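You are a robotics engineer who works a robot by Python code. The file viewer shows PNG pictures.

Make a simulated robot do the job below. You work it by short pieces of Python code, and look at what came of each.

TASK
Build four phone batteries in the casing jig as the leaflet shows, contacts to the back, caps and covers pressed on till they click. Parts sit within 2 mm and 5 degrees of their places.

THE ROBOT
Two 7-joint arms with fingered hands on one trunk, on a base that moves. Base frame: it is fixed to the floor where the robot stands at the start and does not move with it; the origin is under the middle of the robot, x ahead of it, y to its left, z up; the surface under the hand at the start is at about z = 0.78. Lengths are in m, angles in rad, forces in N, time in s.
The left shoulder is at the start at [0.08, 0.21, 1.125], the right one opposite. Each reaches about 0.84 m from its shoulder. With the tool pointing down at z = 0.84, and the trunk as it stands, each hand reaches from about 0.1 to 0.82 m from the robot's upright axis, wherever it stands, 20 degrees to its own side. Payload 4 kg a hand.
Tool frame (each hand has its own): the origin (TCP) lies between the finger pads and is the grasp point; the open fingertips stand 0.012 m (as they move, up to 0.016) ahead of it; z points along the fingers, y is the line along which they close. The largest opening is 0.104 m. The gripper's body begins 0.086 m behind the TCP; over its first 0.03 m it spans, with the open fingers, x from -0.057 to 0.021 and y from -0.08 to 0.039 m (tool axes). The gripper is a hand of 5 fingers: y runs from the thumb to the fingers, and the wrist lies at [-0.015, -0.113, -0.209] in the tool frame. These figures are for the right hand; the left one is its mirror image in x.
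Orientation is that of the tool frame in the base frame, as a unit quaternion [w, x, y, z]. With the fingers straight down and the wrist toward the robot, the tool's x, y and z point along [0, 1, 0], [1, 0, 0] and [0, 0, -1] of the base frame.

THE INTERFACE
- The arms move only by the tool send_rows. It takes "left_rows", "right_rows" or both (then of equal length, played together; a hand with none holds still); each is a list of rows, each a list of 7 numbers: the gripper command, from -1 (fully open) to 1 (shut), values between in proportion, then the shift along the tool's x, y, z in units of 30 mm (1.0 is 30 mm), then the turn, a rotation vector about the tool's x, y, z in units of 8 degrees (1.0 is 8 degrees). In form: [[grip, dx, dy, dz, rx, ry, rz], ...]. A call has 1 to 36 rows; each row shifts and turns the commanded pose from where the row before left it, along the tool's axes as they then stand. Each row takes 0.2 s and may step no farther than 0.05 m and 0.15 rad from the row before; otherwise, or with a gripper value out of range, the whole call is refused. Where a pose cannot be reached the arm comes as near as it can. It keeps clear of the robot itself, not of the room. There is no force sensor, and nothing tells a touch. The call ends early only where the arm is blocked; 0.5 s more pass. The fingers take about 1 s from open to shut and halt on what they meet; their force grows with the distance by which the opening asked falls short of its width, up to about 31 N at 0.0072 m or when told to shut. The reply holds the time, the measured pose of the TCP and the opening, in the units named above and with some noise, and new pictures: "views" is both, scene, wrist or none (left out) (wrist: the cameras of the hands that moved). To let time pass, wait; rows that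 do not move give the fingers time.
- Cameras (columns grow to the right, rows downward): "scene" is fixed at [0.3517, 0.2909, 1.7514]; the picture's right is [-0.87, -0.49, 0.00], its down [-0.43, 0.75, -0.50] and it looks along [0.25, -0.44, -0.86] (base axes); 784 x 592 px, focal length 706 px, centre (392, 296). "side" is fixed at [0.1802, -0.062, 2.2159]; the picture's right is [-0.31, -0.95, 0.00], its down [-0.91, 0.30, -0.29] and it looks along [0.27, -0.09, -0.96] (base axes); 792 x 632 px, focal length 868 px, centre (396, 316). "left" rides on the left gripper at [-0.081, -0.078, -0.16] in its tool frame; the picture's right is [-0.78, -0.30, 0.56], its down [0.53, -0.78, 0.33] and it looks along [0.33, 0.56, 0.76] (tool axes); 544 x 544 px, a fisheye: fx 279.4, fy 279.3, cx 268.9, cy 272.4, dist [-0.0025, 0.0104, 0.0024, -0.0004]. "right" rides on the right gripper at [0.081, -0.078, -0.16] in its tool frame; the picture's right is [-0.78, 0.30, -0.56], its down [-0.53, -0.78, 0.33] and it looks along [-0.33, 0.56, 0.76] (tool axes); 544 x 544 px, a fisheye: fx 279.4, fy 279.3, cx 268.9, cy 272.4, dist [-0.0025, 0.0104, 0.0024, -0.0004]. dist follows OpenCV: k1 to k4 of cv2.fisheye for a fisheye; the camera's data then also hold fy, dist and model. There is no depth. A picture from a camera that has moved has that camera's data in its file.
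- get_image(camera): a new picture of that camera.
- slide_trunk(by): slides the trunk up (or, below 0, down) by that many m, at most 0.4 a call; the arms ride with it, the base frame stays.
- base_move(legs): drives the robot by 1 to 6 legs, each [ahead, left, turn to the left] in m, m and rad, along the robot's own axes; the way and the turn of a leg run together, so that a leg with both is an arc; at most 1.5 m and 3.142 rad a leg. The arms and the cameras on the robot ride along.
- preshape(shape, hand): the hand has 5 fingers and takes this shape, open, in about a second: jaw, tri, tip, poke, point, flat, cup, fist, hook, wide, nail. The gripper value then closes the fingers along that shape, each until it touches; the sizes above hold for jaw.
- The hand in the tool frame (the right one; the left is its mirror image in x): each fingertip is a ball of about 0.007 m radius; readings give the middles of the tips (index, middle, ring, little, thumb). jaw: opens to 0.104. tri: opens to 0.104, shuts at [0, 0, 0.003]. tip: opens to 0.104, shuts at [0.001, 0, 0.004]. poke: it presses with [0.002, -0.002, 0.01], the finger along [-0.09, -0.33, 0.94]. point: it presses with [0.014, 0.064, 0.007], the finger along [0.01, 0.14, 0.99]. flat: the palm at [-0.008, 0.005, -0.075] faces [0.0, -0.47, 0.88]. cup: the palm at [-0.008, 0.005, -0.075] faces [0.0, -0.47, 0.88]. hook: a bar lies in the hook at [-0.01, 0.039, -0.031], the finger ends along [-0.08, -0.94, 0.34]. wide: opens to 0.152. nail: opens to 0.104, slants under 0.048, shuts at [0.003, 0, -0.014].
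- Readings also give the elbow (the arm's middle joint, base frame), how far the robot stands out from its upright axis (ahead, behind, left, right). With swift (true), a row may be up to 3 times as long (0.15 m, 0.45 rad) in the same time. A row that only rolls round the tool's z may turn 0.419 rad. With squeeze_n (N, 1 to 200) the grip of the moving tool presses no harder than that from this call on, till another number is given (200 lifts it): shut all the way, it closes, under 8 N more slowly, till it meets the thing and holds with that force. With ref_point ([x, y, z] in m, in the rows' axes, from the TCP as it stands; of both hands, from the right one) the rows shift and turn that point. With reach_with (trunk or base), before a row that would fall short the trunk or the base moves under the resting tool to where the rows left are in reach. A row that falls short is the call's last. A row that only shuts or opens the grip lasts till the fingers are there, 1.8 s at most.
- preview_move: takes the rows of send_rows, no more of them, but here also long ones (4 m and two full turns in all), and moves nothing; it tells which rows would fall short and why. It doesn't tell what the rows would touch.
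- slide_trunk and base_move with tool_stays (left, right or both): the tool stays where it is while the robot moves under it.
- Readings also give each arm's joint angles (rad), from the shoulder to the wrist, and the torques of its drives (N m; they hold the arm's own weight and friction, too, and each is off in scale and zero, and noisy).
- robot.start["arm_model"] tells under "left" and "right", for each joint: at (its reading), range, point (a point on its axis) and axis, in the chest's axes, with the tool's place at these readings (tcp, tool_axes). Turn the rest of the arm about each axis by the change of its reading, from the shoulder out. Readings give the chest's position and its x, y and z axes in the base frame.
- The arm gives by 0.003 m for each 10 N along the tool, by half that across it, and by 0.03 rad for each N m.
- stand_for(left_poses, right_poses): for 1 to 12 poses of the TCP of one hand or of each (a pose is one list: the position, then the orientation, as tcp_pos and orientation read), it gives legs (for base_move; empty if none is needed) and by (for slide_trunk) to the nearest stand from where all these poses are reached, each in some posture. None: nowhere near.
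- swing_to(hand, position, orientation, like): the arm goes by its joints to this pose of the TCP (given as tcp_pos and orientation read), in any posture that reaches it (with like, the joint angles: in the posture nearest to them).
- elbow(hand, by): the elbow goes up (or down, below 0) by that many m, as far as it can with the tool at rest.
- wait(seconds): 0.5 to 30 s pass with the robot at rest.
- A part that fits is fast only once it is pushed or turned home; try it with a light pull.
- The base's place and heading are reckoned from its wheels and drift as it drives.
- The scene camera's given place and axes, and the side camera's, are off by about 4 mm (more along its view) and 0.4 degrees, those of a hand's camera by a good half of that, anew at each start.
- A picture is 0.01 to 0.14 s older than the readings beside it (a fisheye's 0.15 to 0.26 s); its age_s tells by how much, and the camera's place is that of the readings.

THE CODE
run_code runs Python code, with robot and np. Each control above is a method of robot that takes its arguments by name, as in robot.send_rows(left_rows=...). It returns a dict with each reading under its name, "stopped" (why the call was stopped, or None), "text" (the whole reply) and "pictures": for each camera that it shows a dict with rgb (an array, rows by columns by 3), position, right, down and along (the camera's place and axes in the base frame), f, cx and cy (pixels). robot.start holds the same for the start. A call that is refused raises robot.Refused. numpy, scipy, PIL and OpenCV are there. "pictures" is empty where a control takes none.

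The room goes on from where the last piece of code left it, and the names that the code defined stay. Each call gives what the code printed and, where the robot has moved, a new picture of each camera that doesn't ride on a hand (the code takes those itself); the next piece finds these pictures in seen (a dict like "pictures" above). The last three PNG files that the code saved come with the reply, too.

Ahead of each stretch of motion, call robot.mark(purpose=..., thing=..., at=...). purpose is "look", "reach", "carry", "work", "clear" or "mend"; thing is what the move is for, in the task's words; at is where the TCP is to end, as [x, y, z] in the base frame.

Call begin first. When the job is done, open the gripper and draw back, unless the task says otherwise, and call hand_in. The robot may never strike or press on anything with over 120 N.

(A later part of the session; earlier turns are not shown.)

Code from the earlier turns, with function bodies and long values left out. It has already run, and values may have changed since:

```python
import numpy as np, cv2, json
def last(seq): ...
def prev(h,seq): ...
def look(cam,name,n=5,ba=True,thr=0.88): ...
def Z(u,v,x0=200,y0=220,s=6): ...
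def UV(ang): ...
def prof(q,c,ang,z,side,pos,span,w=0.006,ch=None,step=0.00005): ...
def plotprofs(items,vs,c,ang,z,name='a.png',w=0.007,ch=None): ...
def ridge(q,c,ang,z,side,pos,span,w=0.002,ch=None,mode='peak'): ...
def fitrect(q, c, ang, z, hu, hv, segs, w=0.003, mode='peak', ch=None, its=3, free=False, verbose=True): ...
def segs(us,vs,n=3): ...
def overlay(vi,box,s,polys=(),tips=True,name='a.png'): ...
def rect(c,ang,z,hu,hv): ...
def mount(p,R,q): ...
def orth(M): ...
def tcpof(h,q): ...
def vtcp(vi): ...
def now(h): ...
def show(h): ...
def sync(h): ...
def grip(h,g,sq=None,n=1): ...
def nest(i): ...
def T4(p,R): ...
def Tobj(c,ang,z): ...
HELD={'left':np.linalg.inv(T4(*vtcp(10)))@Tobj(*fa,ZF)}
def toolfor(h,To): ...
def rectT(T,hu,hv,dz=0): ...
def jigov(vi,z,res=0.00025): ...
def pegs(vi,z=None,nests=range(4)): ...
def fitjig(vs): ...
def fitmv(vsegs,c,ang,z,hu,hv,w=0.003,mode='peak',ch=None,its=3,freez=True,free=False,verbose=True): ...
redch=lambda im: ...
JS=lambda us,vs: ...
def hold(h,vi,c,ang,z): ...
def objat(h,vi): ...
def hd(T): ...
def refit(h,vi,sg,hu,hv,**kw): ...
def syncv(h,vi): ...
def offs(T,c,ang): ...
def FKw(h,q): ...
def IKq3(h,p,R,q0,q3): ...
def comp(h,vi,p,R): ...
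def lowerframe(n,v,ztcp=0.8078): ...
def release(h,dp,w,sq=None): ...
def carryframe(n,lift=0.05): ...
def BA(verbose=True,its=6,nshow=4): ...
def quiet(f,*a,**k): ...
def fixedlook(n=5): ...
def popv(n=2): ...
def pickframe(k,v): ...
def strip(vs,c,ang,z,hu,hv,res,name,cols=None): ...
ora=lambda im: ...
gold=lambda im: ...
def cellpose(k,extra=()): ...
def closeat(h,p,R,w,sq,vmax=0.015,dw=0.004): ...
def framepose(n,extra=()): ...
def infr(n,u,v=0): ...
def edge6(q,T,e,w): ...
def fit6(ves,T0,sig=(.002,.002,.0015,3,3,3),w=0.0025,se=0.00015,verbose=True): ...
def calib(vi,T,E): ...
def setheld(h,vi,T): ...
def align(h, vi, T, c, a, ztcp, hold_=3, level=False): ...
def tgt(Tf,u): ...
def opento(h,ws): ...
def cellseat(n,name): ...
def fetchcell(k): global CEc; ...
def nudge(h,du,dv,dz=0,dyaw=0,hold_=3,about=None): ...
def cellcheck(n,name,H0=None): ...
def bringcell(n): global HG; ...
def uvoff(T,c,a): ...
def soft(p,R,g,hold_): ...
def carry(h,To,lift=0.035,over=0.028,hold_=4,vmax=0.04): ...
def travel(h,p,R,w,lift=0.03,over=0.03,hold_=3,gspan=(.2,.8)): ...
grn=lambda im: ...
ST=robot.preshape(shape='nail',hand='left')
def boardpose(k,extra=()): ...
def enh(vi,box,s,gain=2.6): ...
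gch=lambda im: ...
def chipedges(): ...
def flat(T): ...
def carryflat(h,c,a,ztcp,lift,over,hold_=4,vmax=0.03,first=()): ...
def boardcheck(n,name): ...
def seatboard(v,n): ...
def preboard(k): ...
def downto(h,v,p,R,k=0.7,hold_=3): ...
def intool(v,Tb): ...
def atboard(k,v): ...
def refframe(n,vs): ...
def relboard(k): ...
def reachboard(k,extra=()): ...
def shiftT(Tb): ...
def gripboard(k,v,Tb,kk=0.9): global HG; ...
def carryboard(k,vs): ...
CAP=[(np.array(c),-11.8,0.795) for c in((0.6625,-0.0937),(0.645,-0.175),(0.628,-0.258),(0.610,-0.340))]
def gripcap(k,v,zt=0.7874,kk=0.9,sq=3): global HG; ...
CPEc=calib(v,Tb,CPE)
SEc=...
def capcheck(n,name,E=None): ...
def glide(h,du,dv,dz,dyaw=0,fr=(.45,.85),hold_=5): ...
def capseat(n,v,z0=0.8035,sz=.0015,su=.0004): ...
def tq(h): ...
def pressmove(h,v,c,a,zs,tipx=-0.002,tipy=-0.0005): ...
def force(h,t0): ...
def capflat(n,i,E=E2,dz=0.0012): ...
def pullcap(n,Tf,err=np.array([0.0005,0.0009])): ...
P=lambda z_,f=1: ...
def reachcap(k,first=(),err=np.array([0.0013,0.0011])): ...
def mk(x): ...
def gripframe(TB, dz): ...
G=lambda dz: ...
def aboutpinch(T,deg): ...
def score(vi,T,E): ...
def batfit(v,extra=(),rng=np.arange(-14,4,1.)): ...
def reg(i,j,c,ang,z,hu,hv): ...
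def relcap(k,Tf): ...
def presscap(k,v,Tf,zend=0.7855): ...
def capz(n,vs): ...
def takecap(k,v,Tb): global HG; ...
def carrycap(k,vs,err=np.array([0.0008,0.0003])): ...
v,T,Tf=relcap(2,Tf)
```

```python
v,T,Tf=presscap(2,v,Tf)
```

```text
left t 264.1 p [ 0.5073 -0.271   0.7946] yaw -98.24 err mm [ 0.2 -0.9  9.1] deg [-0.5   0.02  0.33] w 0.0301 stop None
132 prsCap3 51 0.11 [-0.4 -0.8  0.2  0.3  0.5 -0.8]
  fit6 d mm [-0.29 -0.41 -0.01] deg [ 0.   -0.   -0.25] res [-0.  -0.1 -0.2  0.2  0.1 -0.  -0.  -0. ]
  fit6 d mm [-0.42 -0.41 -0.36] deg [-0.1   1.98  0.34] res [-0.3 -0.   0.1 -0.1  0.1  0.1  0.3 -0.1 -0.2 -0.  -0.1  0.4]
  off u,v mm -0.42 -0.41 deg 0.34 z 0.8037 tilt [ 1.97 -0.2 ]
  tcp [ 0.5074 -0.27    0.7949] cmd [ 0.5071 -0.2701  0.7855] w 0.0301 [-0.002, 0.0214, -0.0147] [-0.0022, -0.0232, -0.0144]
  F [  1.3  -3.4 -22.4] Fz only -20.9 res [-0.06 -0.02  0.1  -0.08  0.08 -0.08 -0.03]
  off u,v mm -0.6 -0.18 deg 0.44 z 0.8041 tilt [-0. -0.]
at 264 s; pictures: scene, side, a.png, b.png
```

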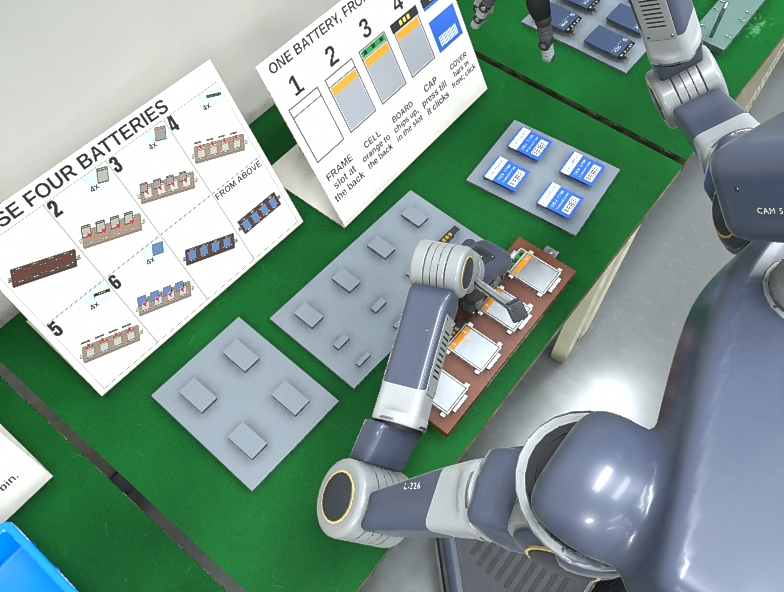

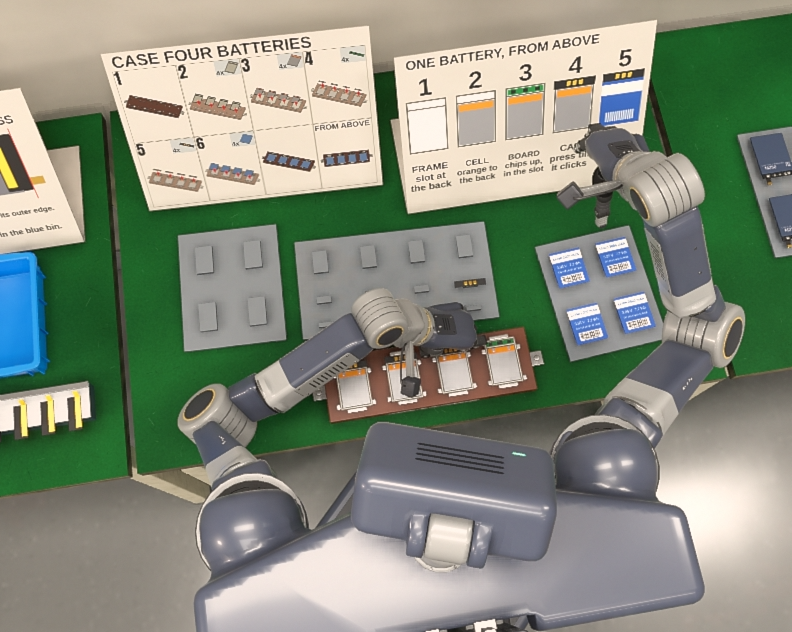

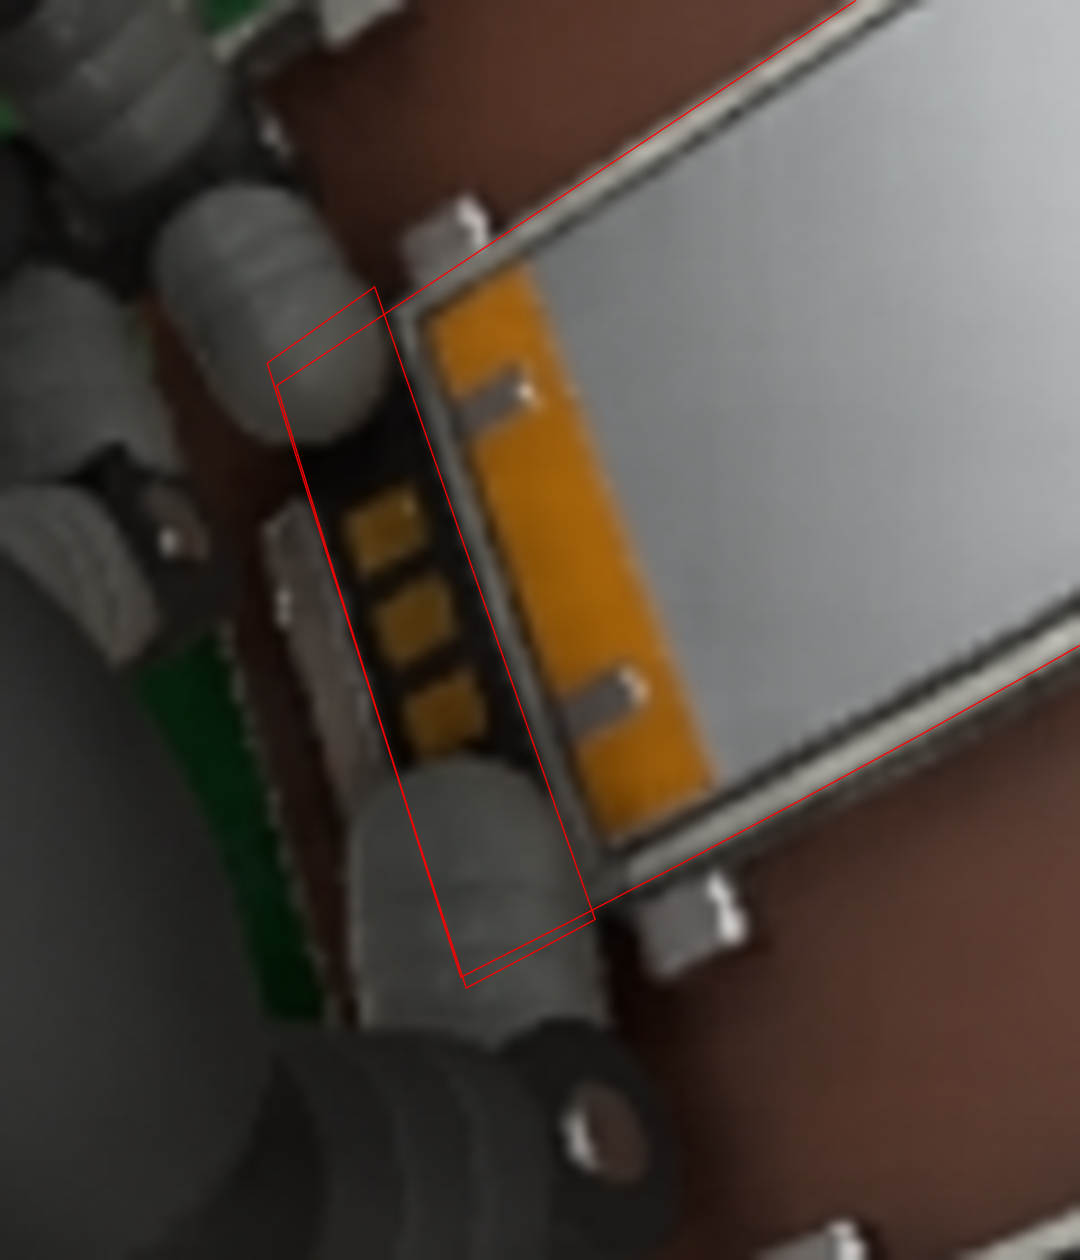

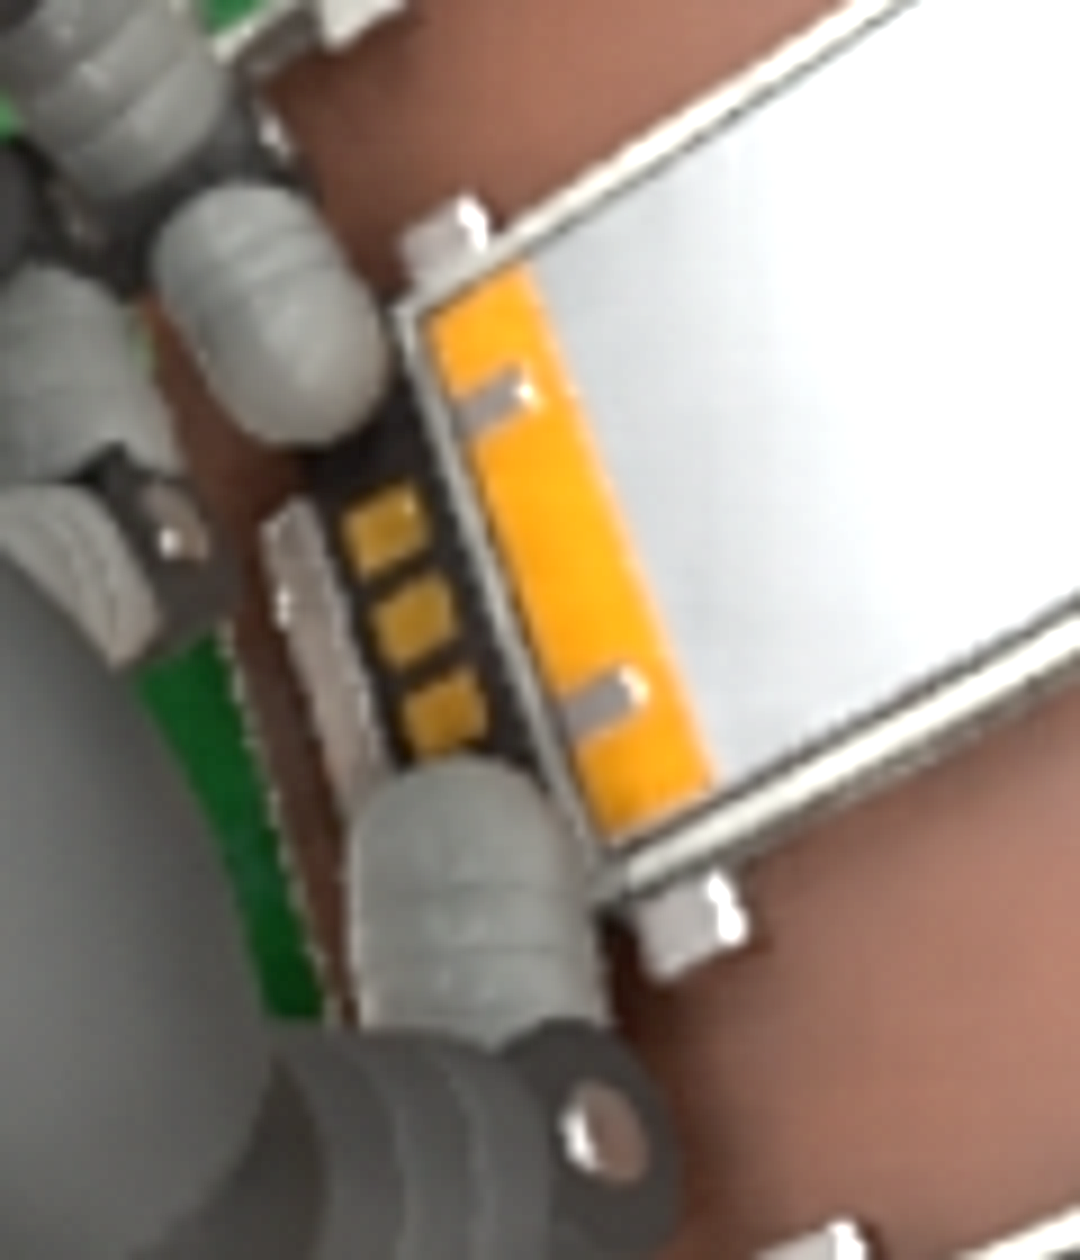

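```python
v,Tb=reachcap(3,first=(0.792,0.799,0.806),err=np.array([0.0008,0.0004]))
capflat(2,v,CPEc)
```

```text
left t 267.8 p [ 0.6104 -0.3438  0.7935] yaw -101.68 err mm [ 0.6 -1.  -0. ] deg [ 0.06  0.23 -0.06] w 0.0614 stop None
133 atCap4 54 0.18 [-2.3  0.9  0.2  0.5  0.  -1.3]
  fit6 d mm [ 0.26  0.28 -0.  ] deg [-0.    0.    0.06] res [-0.   0.   0.1  0.1 -0.  -0.   0.3 -0.1 -0.1  0.4 -0.  -0. ]
  in tool mm [ 0.87  0.57 -1.79] yaw 0.08 tcp [ 0.6099 -0.3423  0.794 ] w 0.0614
  off u,v mm -0.01 -0.03 deg 0.26 z 0.8041 tilt [-0. -0.]
at 268 s; pictures: scene, side, a.png
```

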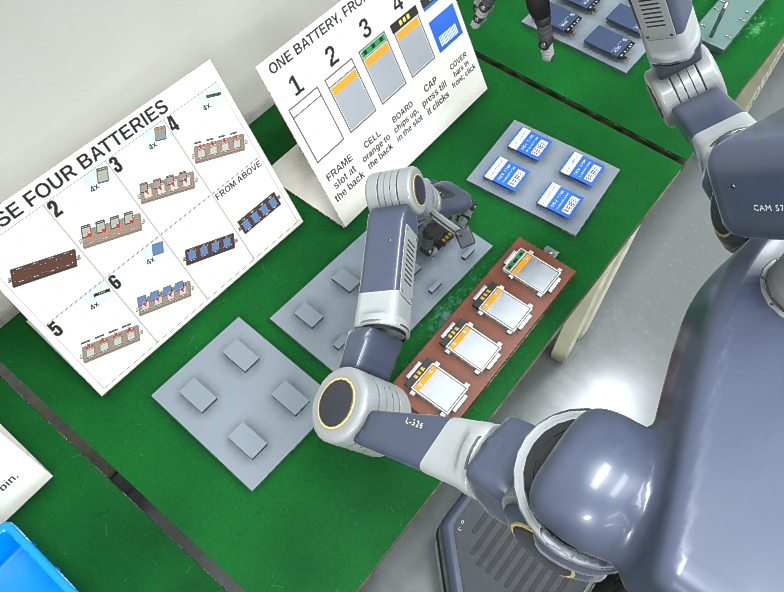

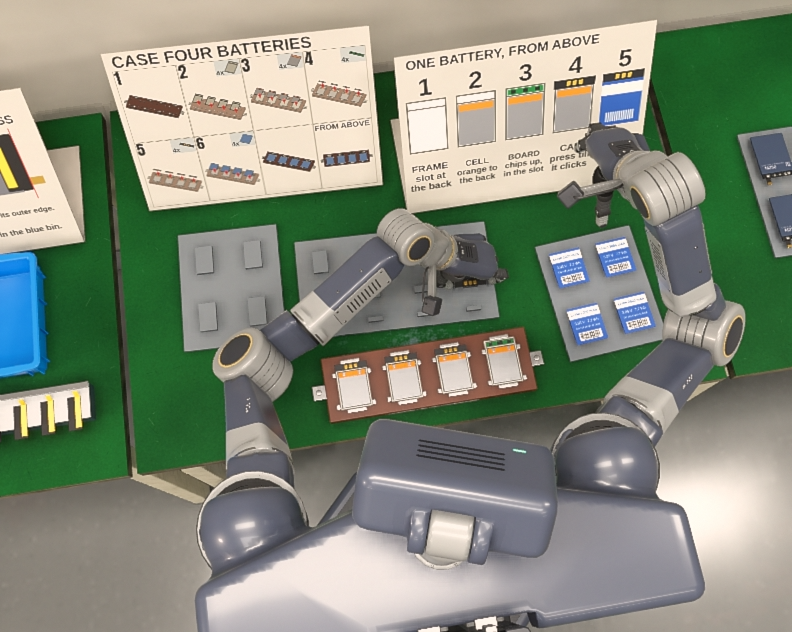

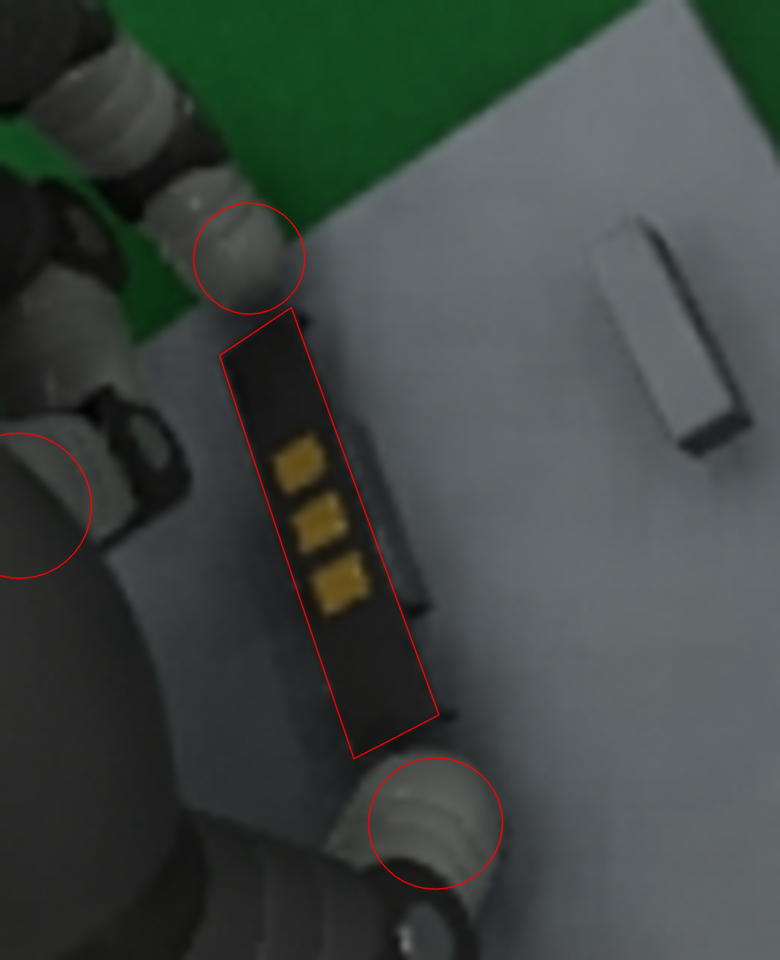

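```python
v2=look('left','atCap4b'); Tb=fit6([(v2,CPEc)],Tobj(*CAP[3]),sig=(.001,.001,.00005,.02,.02,.1),se=0.0001); intool(v2,Tb); CAP[3]=(Tb[:2,3].copy(),hd(Tb),CAP[3][2]); v=v2
robot.mark(purpose='reach',thing='cap 4',at=[float(Tb[0,3]),float(Tb[1,3]),0.7877])
v=takecap(3,v,Tb); print(ST['left_gripper_width'])
```

```text
134 atCap4b 54 0.17 [-2.2  0.9  0.2  0.5  0.1 -1.2]
  fit6 d mm [ 0.01 -0.07  0.  ] deg [-0.    0.    0.06] res [-0.  -0.   0.1 -0.1 -0.1  0.   0.3 -0.1 -0.1  0.4 -0.  -0. ]
  in tool mm [ 0.85  0.6  -1.82] yaw 0.14 tcp [ 0.6099 -0.3423  0.7939] w 0.0614
left t 270.1 p [ 0.6128 -0.3412  0.7868] yaw -101.59 err mm [ 2.2  1.4 -0.4] deg [0.06 0.14 0.03] w 0.0571 stop None
135 gripCap4 55 0.16 [ 0.9  0.1 -0.5  0.  -1.3 -1.2]
  fit6 d mm [0.02 1.1  0.03] deg [-0.24  0.65  0.33] res [-0.   0.1  0.   0.  -0.1  0.   0.  -0.  -0.1  0.  -0.1  0.2]
  in tool mm [-0.43  0.74 -7.6 ] yaw 0.44 tcp [ 0.6114 -0.3414  0.7882] w 0.0571
[-0.0006, 0.0344, -0.0073] [0.0005, -0.0335, -0.0079]
0.0571
at 270 s; pictures: scene, side, a.png
```

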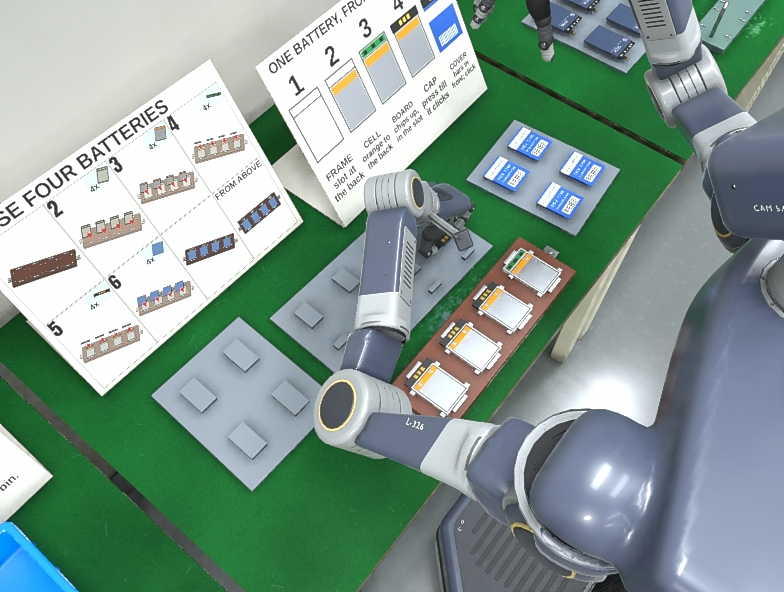

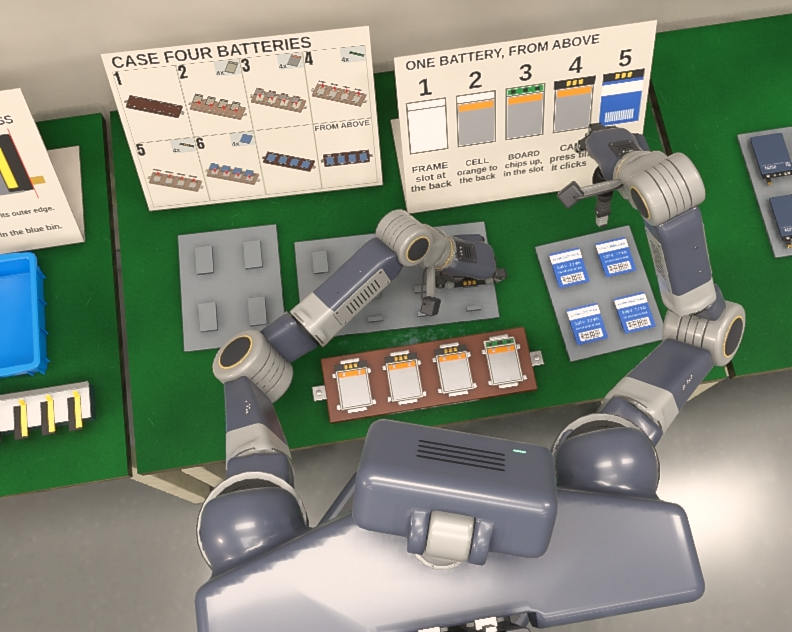

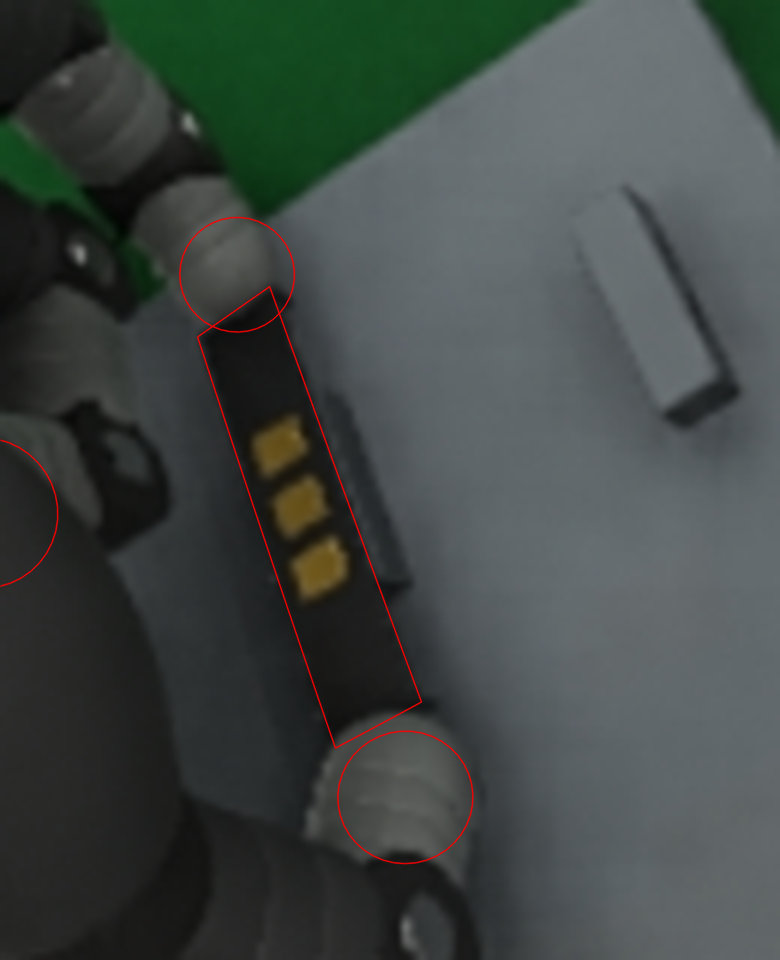

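```python
v,T,Tf=carrycap(3,(65,67,68)); HG=HELD['left'].copy()
print('cap 3 check'); capflat(2,v,CPEc)
```

```text
fit6 d mm [ 0.27 -0.28 -0.03] deg [0.   0.   0.08] res [-0.1 -0.2 -0.1 -0.2 -0.2 -0.2 -0.1 -0.1 -0.2  0.  -0.  -0.1 -0.1 -0.2  0.   0.   0.   0.2  0.1  0.1  0.1  0.1 -0.   0.   0.1  0.1  0.  -0.   0.2  0.1  0.1  0.2  0.1]
3 (array([ 0.46072115, -0.34733921]), np.float64(-9.20671825743209), 0.8029)
left t 274.2 p [ 0.4935 -0.3504  0.8035] yaw -99.81 err mm [0.8 1.8 0.7] deg [ 0.11  0.08 -0.17] w 0.0571 stop None
136 hovCap4 33 0.12 [ 0.1 -0.1  0.4 -0.2 -1.3  1. ]
  fit6 d mm [0.04 0.07 0.11] deg [0.39 4.11 0.01] res [-0.   0.1 -0.   0.  -0.1 -0.   0.   0.1 -0.3 -0.1  0.   0.1]
  fit6 d mm [-0.17 -0.04 -0.01] deg [0.   0.   0.01] res [-0.1 -0.  -0.1 -0.  -0.1 -0.1  0.1  0.   0.   0.2  0.1]
  off u,v mm -0.25 -0.03 deg -0.18 z 0.8111 tilt [ 4.55 -1.  ]
  tcp [ 0.493  -0.3519  0.8033] cmd [ 0.4926 -0.3522  0.8028] w 0.0571
cap 3 check
  off u,v mm -0.16 -0.03 deg 0.24 z 0.8041 tilt [0. 0.]
at 274 s; pictures: scene, side, a.png, b.png
```

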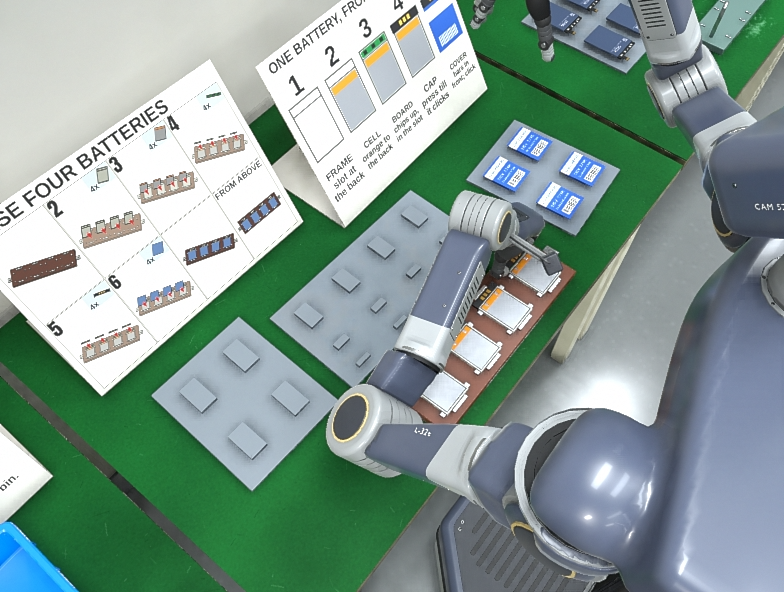

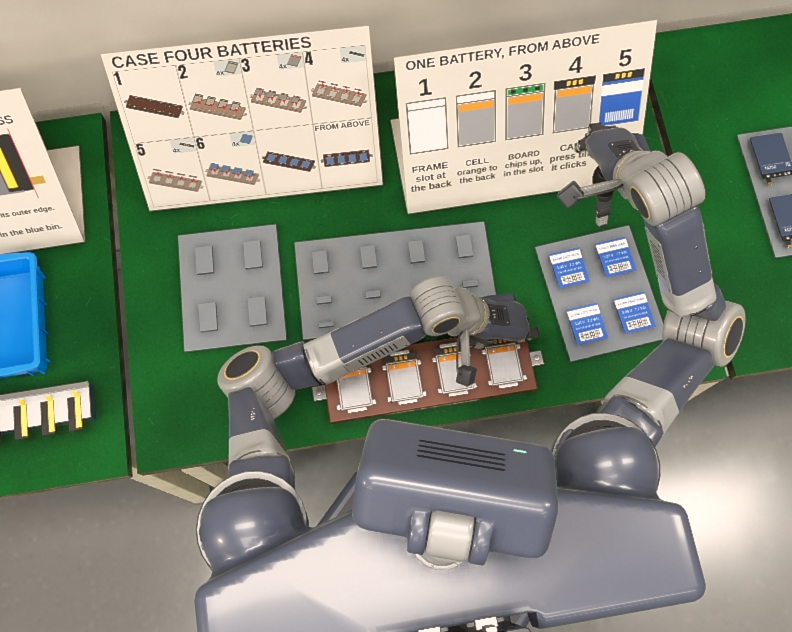

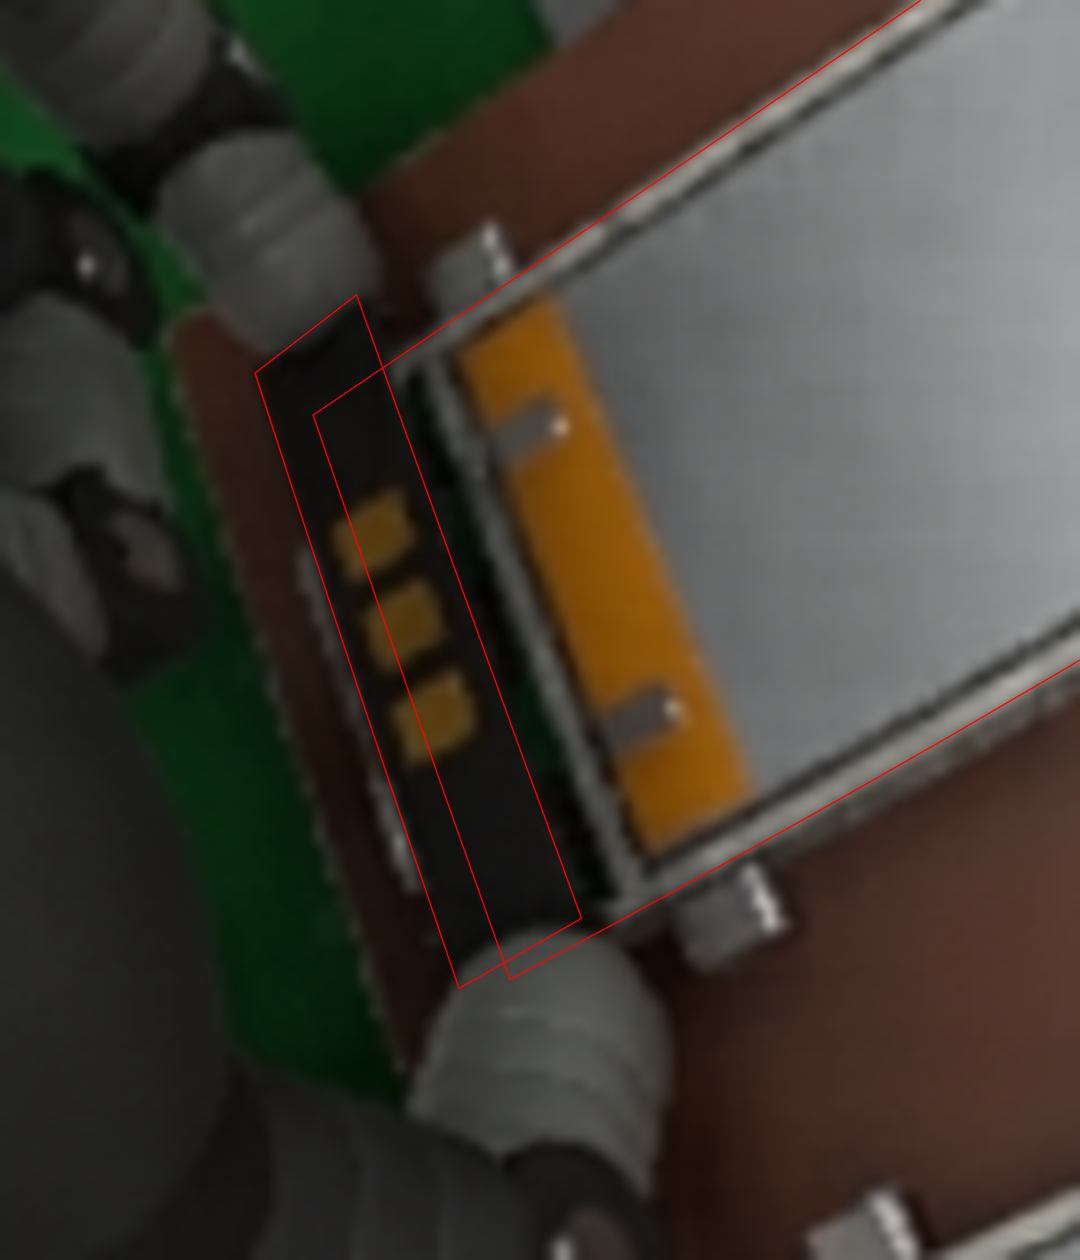

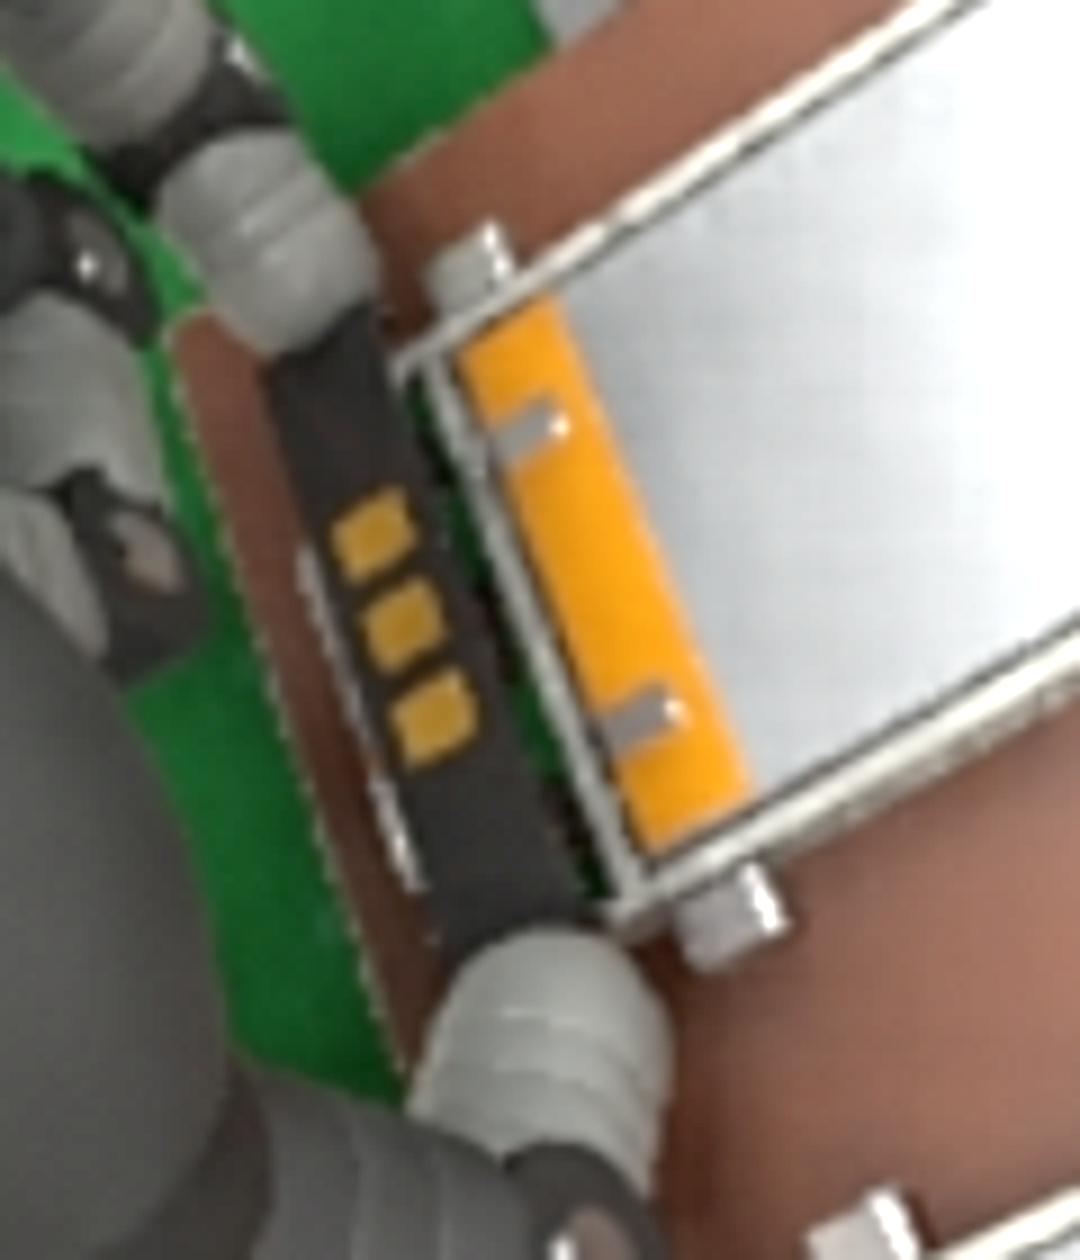

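```python
glide('left',0.0002,0,-0.0027,0.1); v,T,Tf=capcheck(3,'cap4b')
```

```text
left t 275.5 p [ 0.4935 -0.3505  0.798 ] yaw -99.37 err mm [ 0.6  1.7 -2.1] deg [0.12 0.19 0.18] w 0.0571 stop None
137 cap4b 36 0.13 [-0.4 -0.6  0.8 -0.8 -1.4 -0.3]
  fit6 d mm [ 0.05 -0.   -0.03] deg [ 0.1  -0.93  0.23] res [-0.   0.1 -0.   0.  -0.  -0.   0.1  0.1 -0.2 -0.1  0.   0.1]
  fit6 d mm [ 0.03  0.19 -0.02] deg [ 0.    0.   -0.07] res [-0.1 -0.2 -0.  -0.  -0.1 -0.   0.1  0.1  0.   0.2  0.1]
  off u,v mm -0.06 0.14 deg 0.57 z 0.8069 tilt [ 3.68 -0.95]
  tcp [ 0.4932 -0.3516  0.7992] cmd [ 0.4928 -0.3522  0.8001] w 0.0571
at 276 s; pictures: scene, side, a.png, b.png
```

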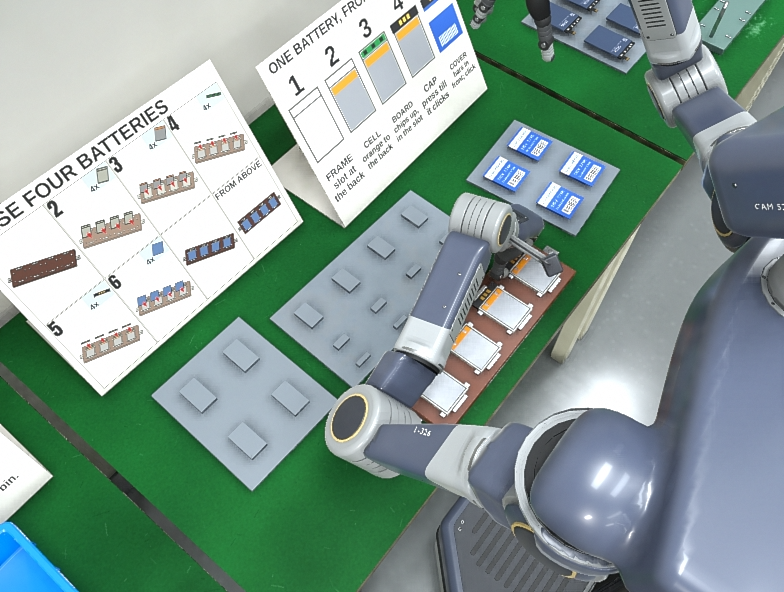

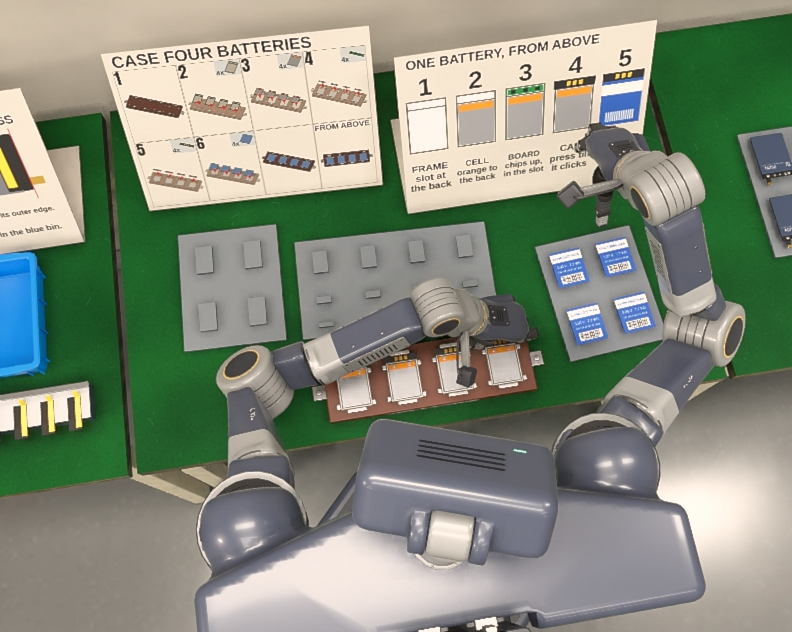

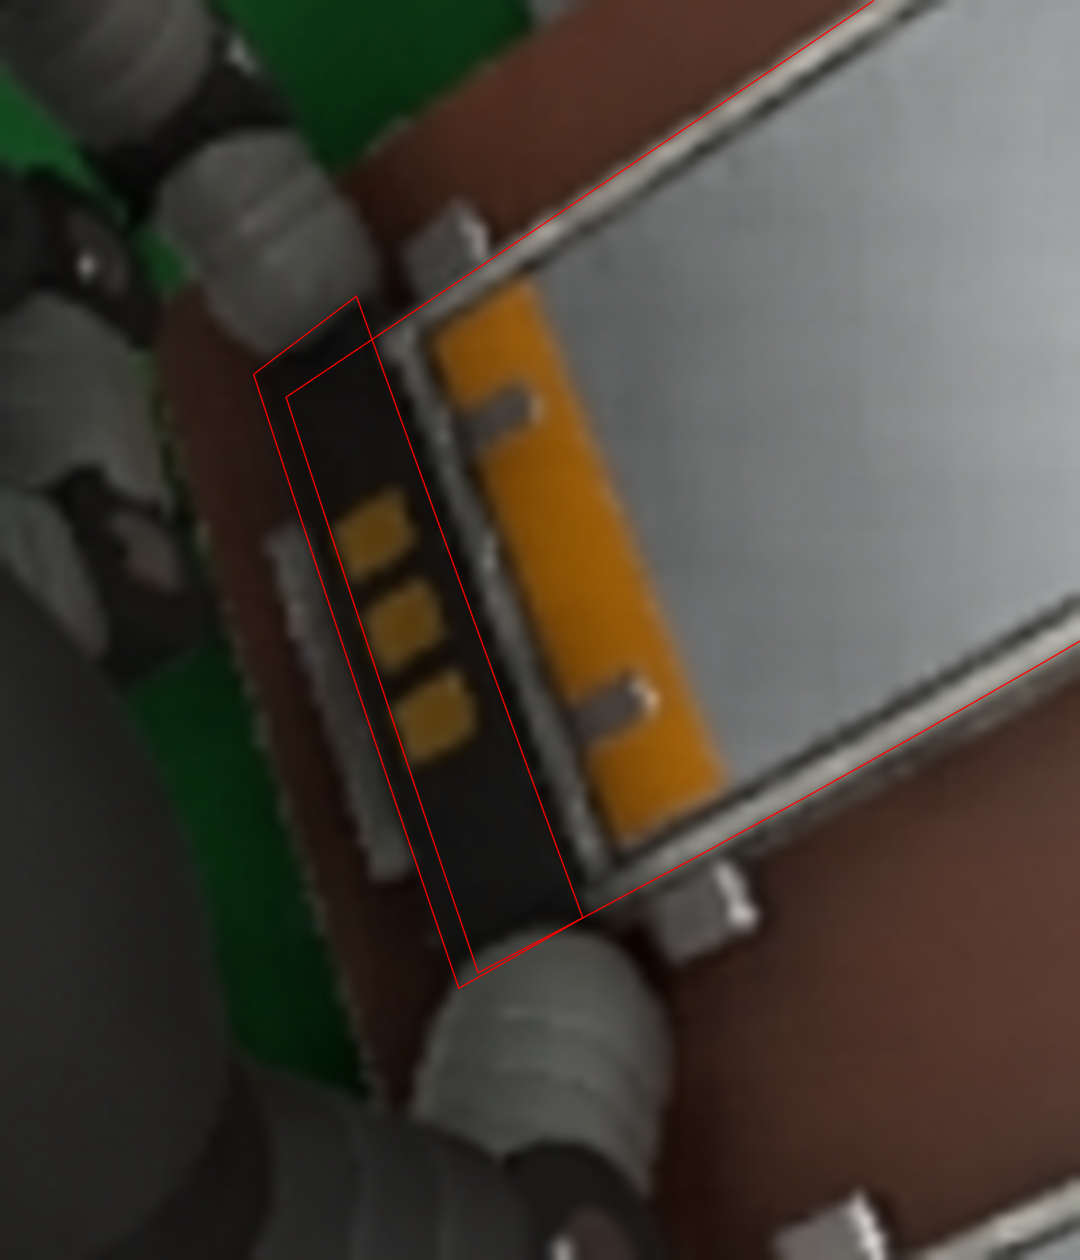

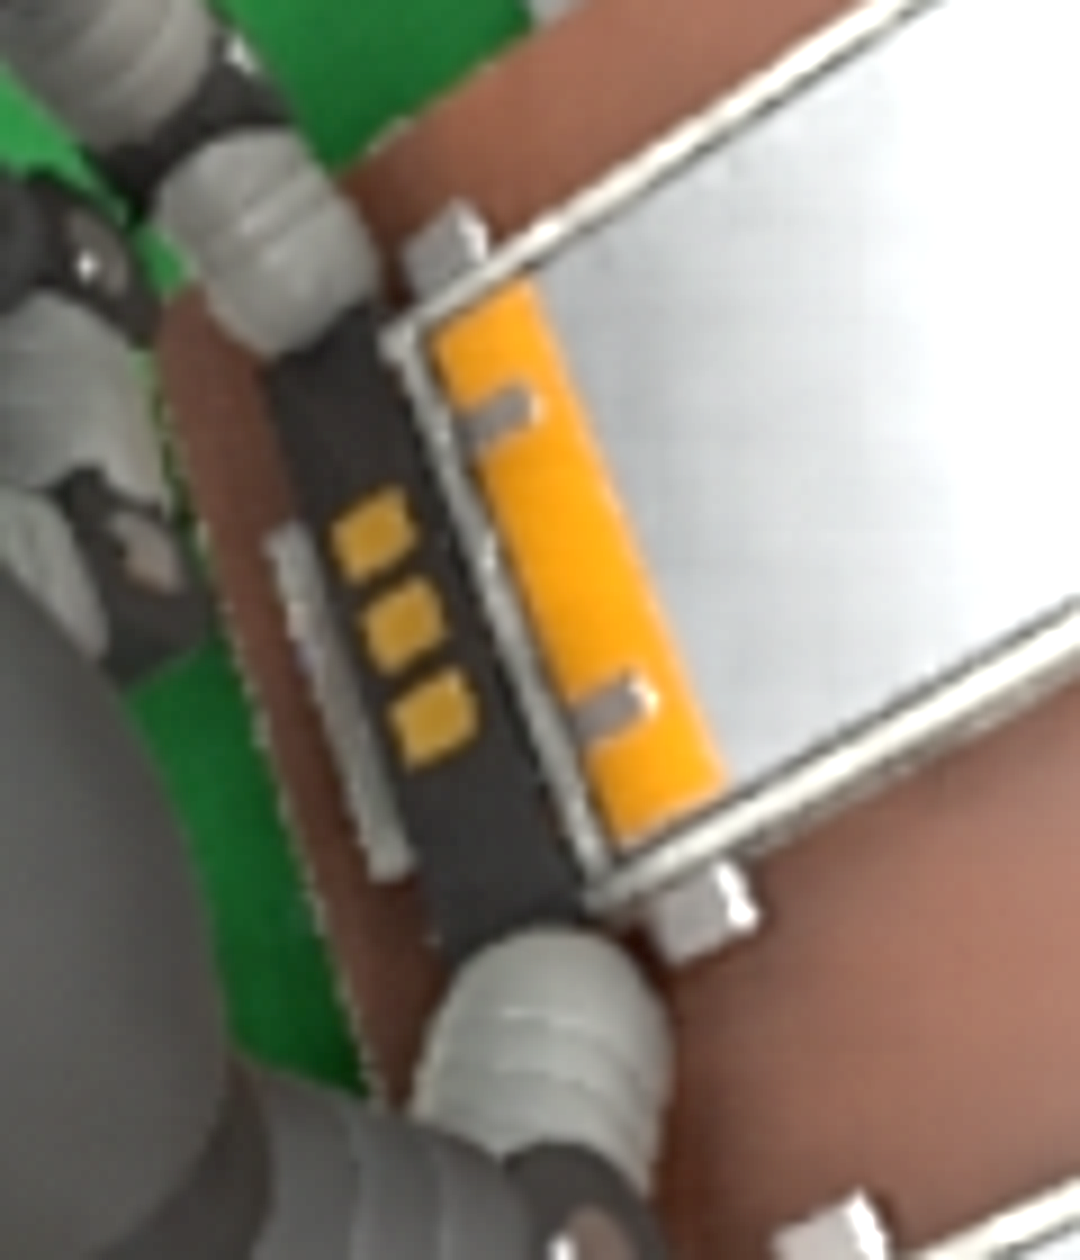

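```python
glide('left',0,-0.0001,-0.0026,-0.2,fr=(.5,)); v,T,Tf=capcheck(3,'cap4c',SEc[:8])
```

```text
left t 276.8 p [ 0.4946 -0.3533  0.7975] yaw -99.98 err mm [ 1.8 -0.9  0. ] deg [ 0.16  0.19 -0.23] w 0.0571 stop None
138 cap4c 36 0.14 [-3.2 -3.  -4.5  0.9 -0.6 -0.6]
  fit6 d mm [ 0.03 -0.05 -0.25] deg [-0.3 -2.2  0.2] res [-0.1  0.  -0.1 -0.   0.   0.   0.1  0.1 -0.3 -0.  -0.3  0.3]
  fit6 d mm [ 0.31  0.19 -0.01] deg [ 0.   -0.   -0.01] res [-0.  -0.  -0.1  0.1  0.1  0.   0.1 -0. ]
  off u,v mm 0.63 -0.72 deg 0.24 z 0.8053 tilt [ 2.52 -0.35]
  tcp [ 0.494  -0.3526  0.7978] cmd [ 0.4928 -0.3523  0.7975] w 0.0571
at 277 s; pictures: scene, side, a.png, b.png
```

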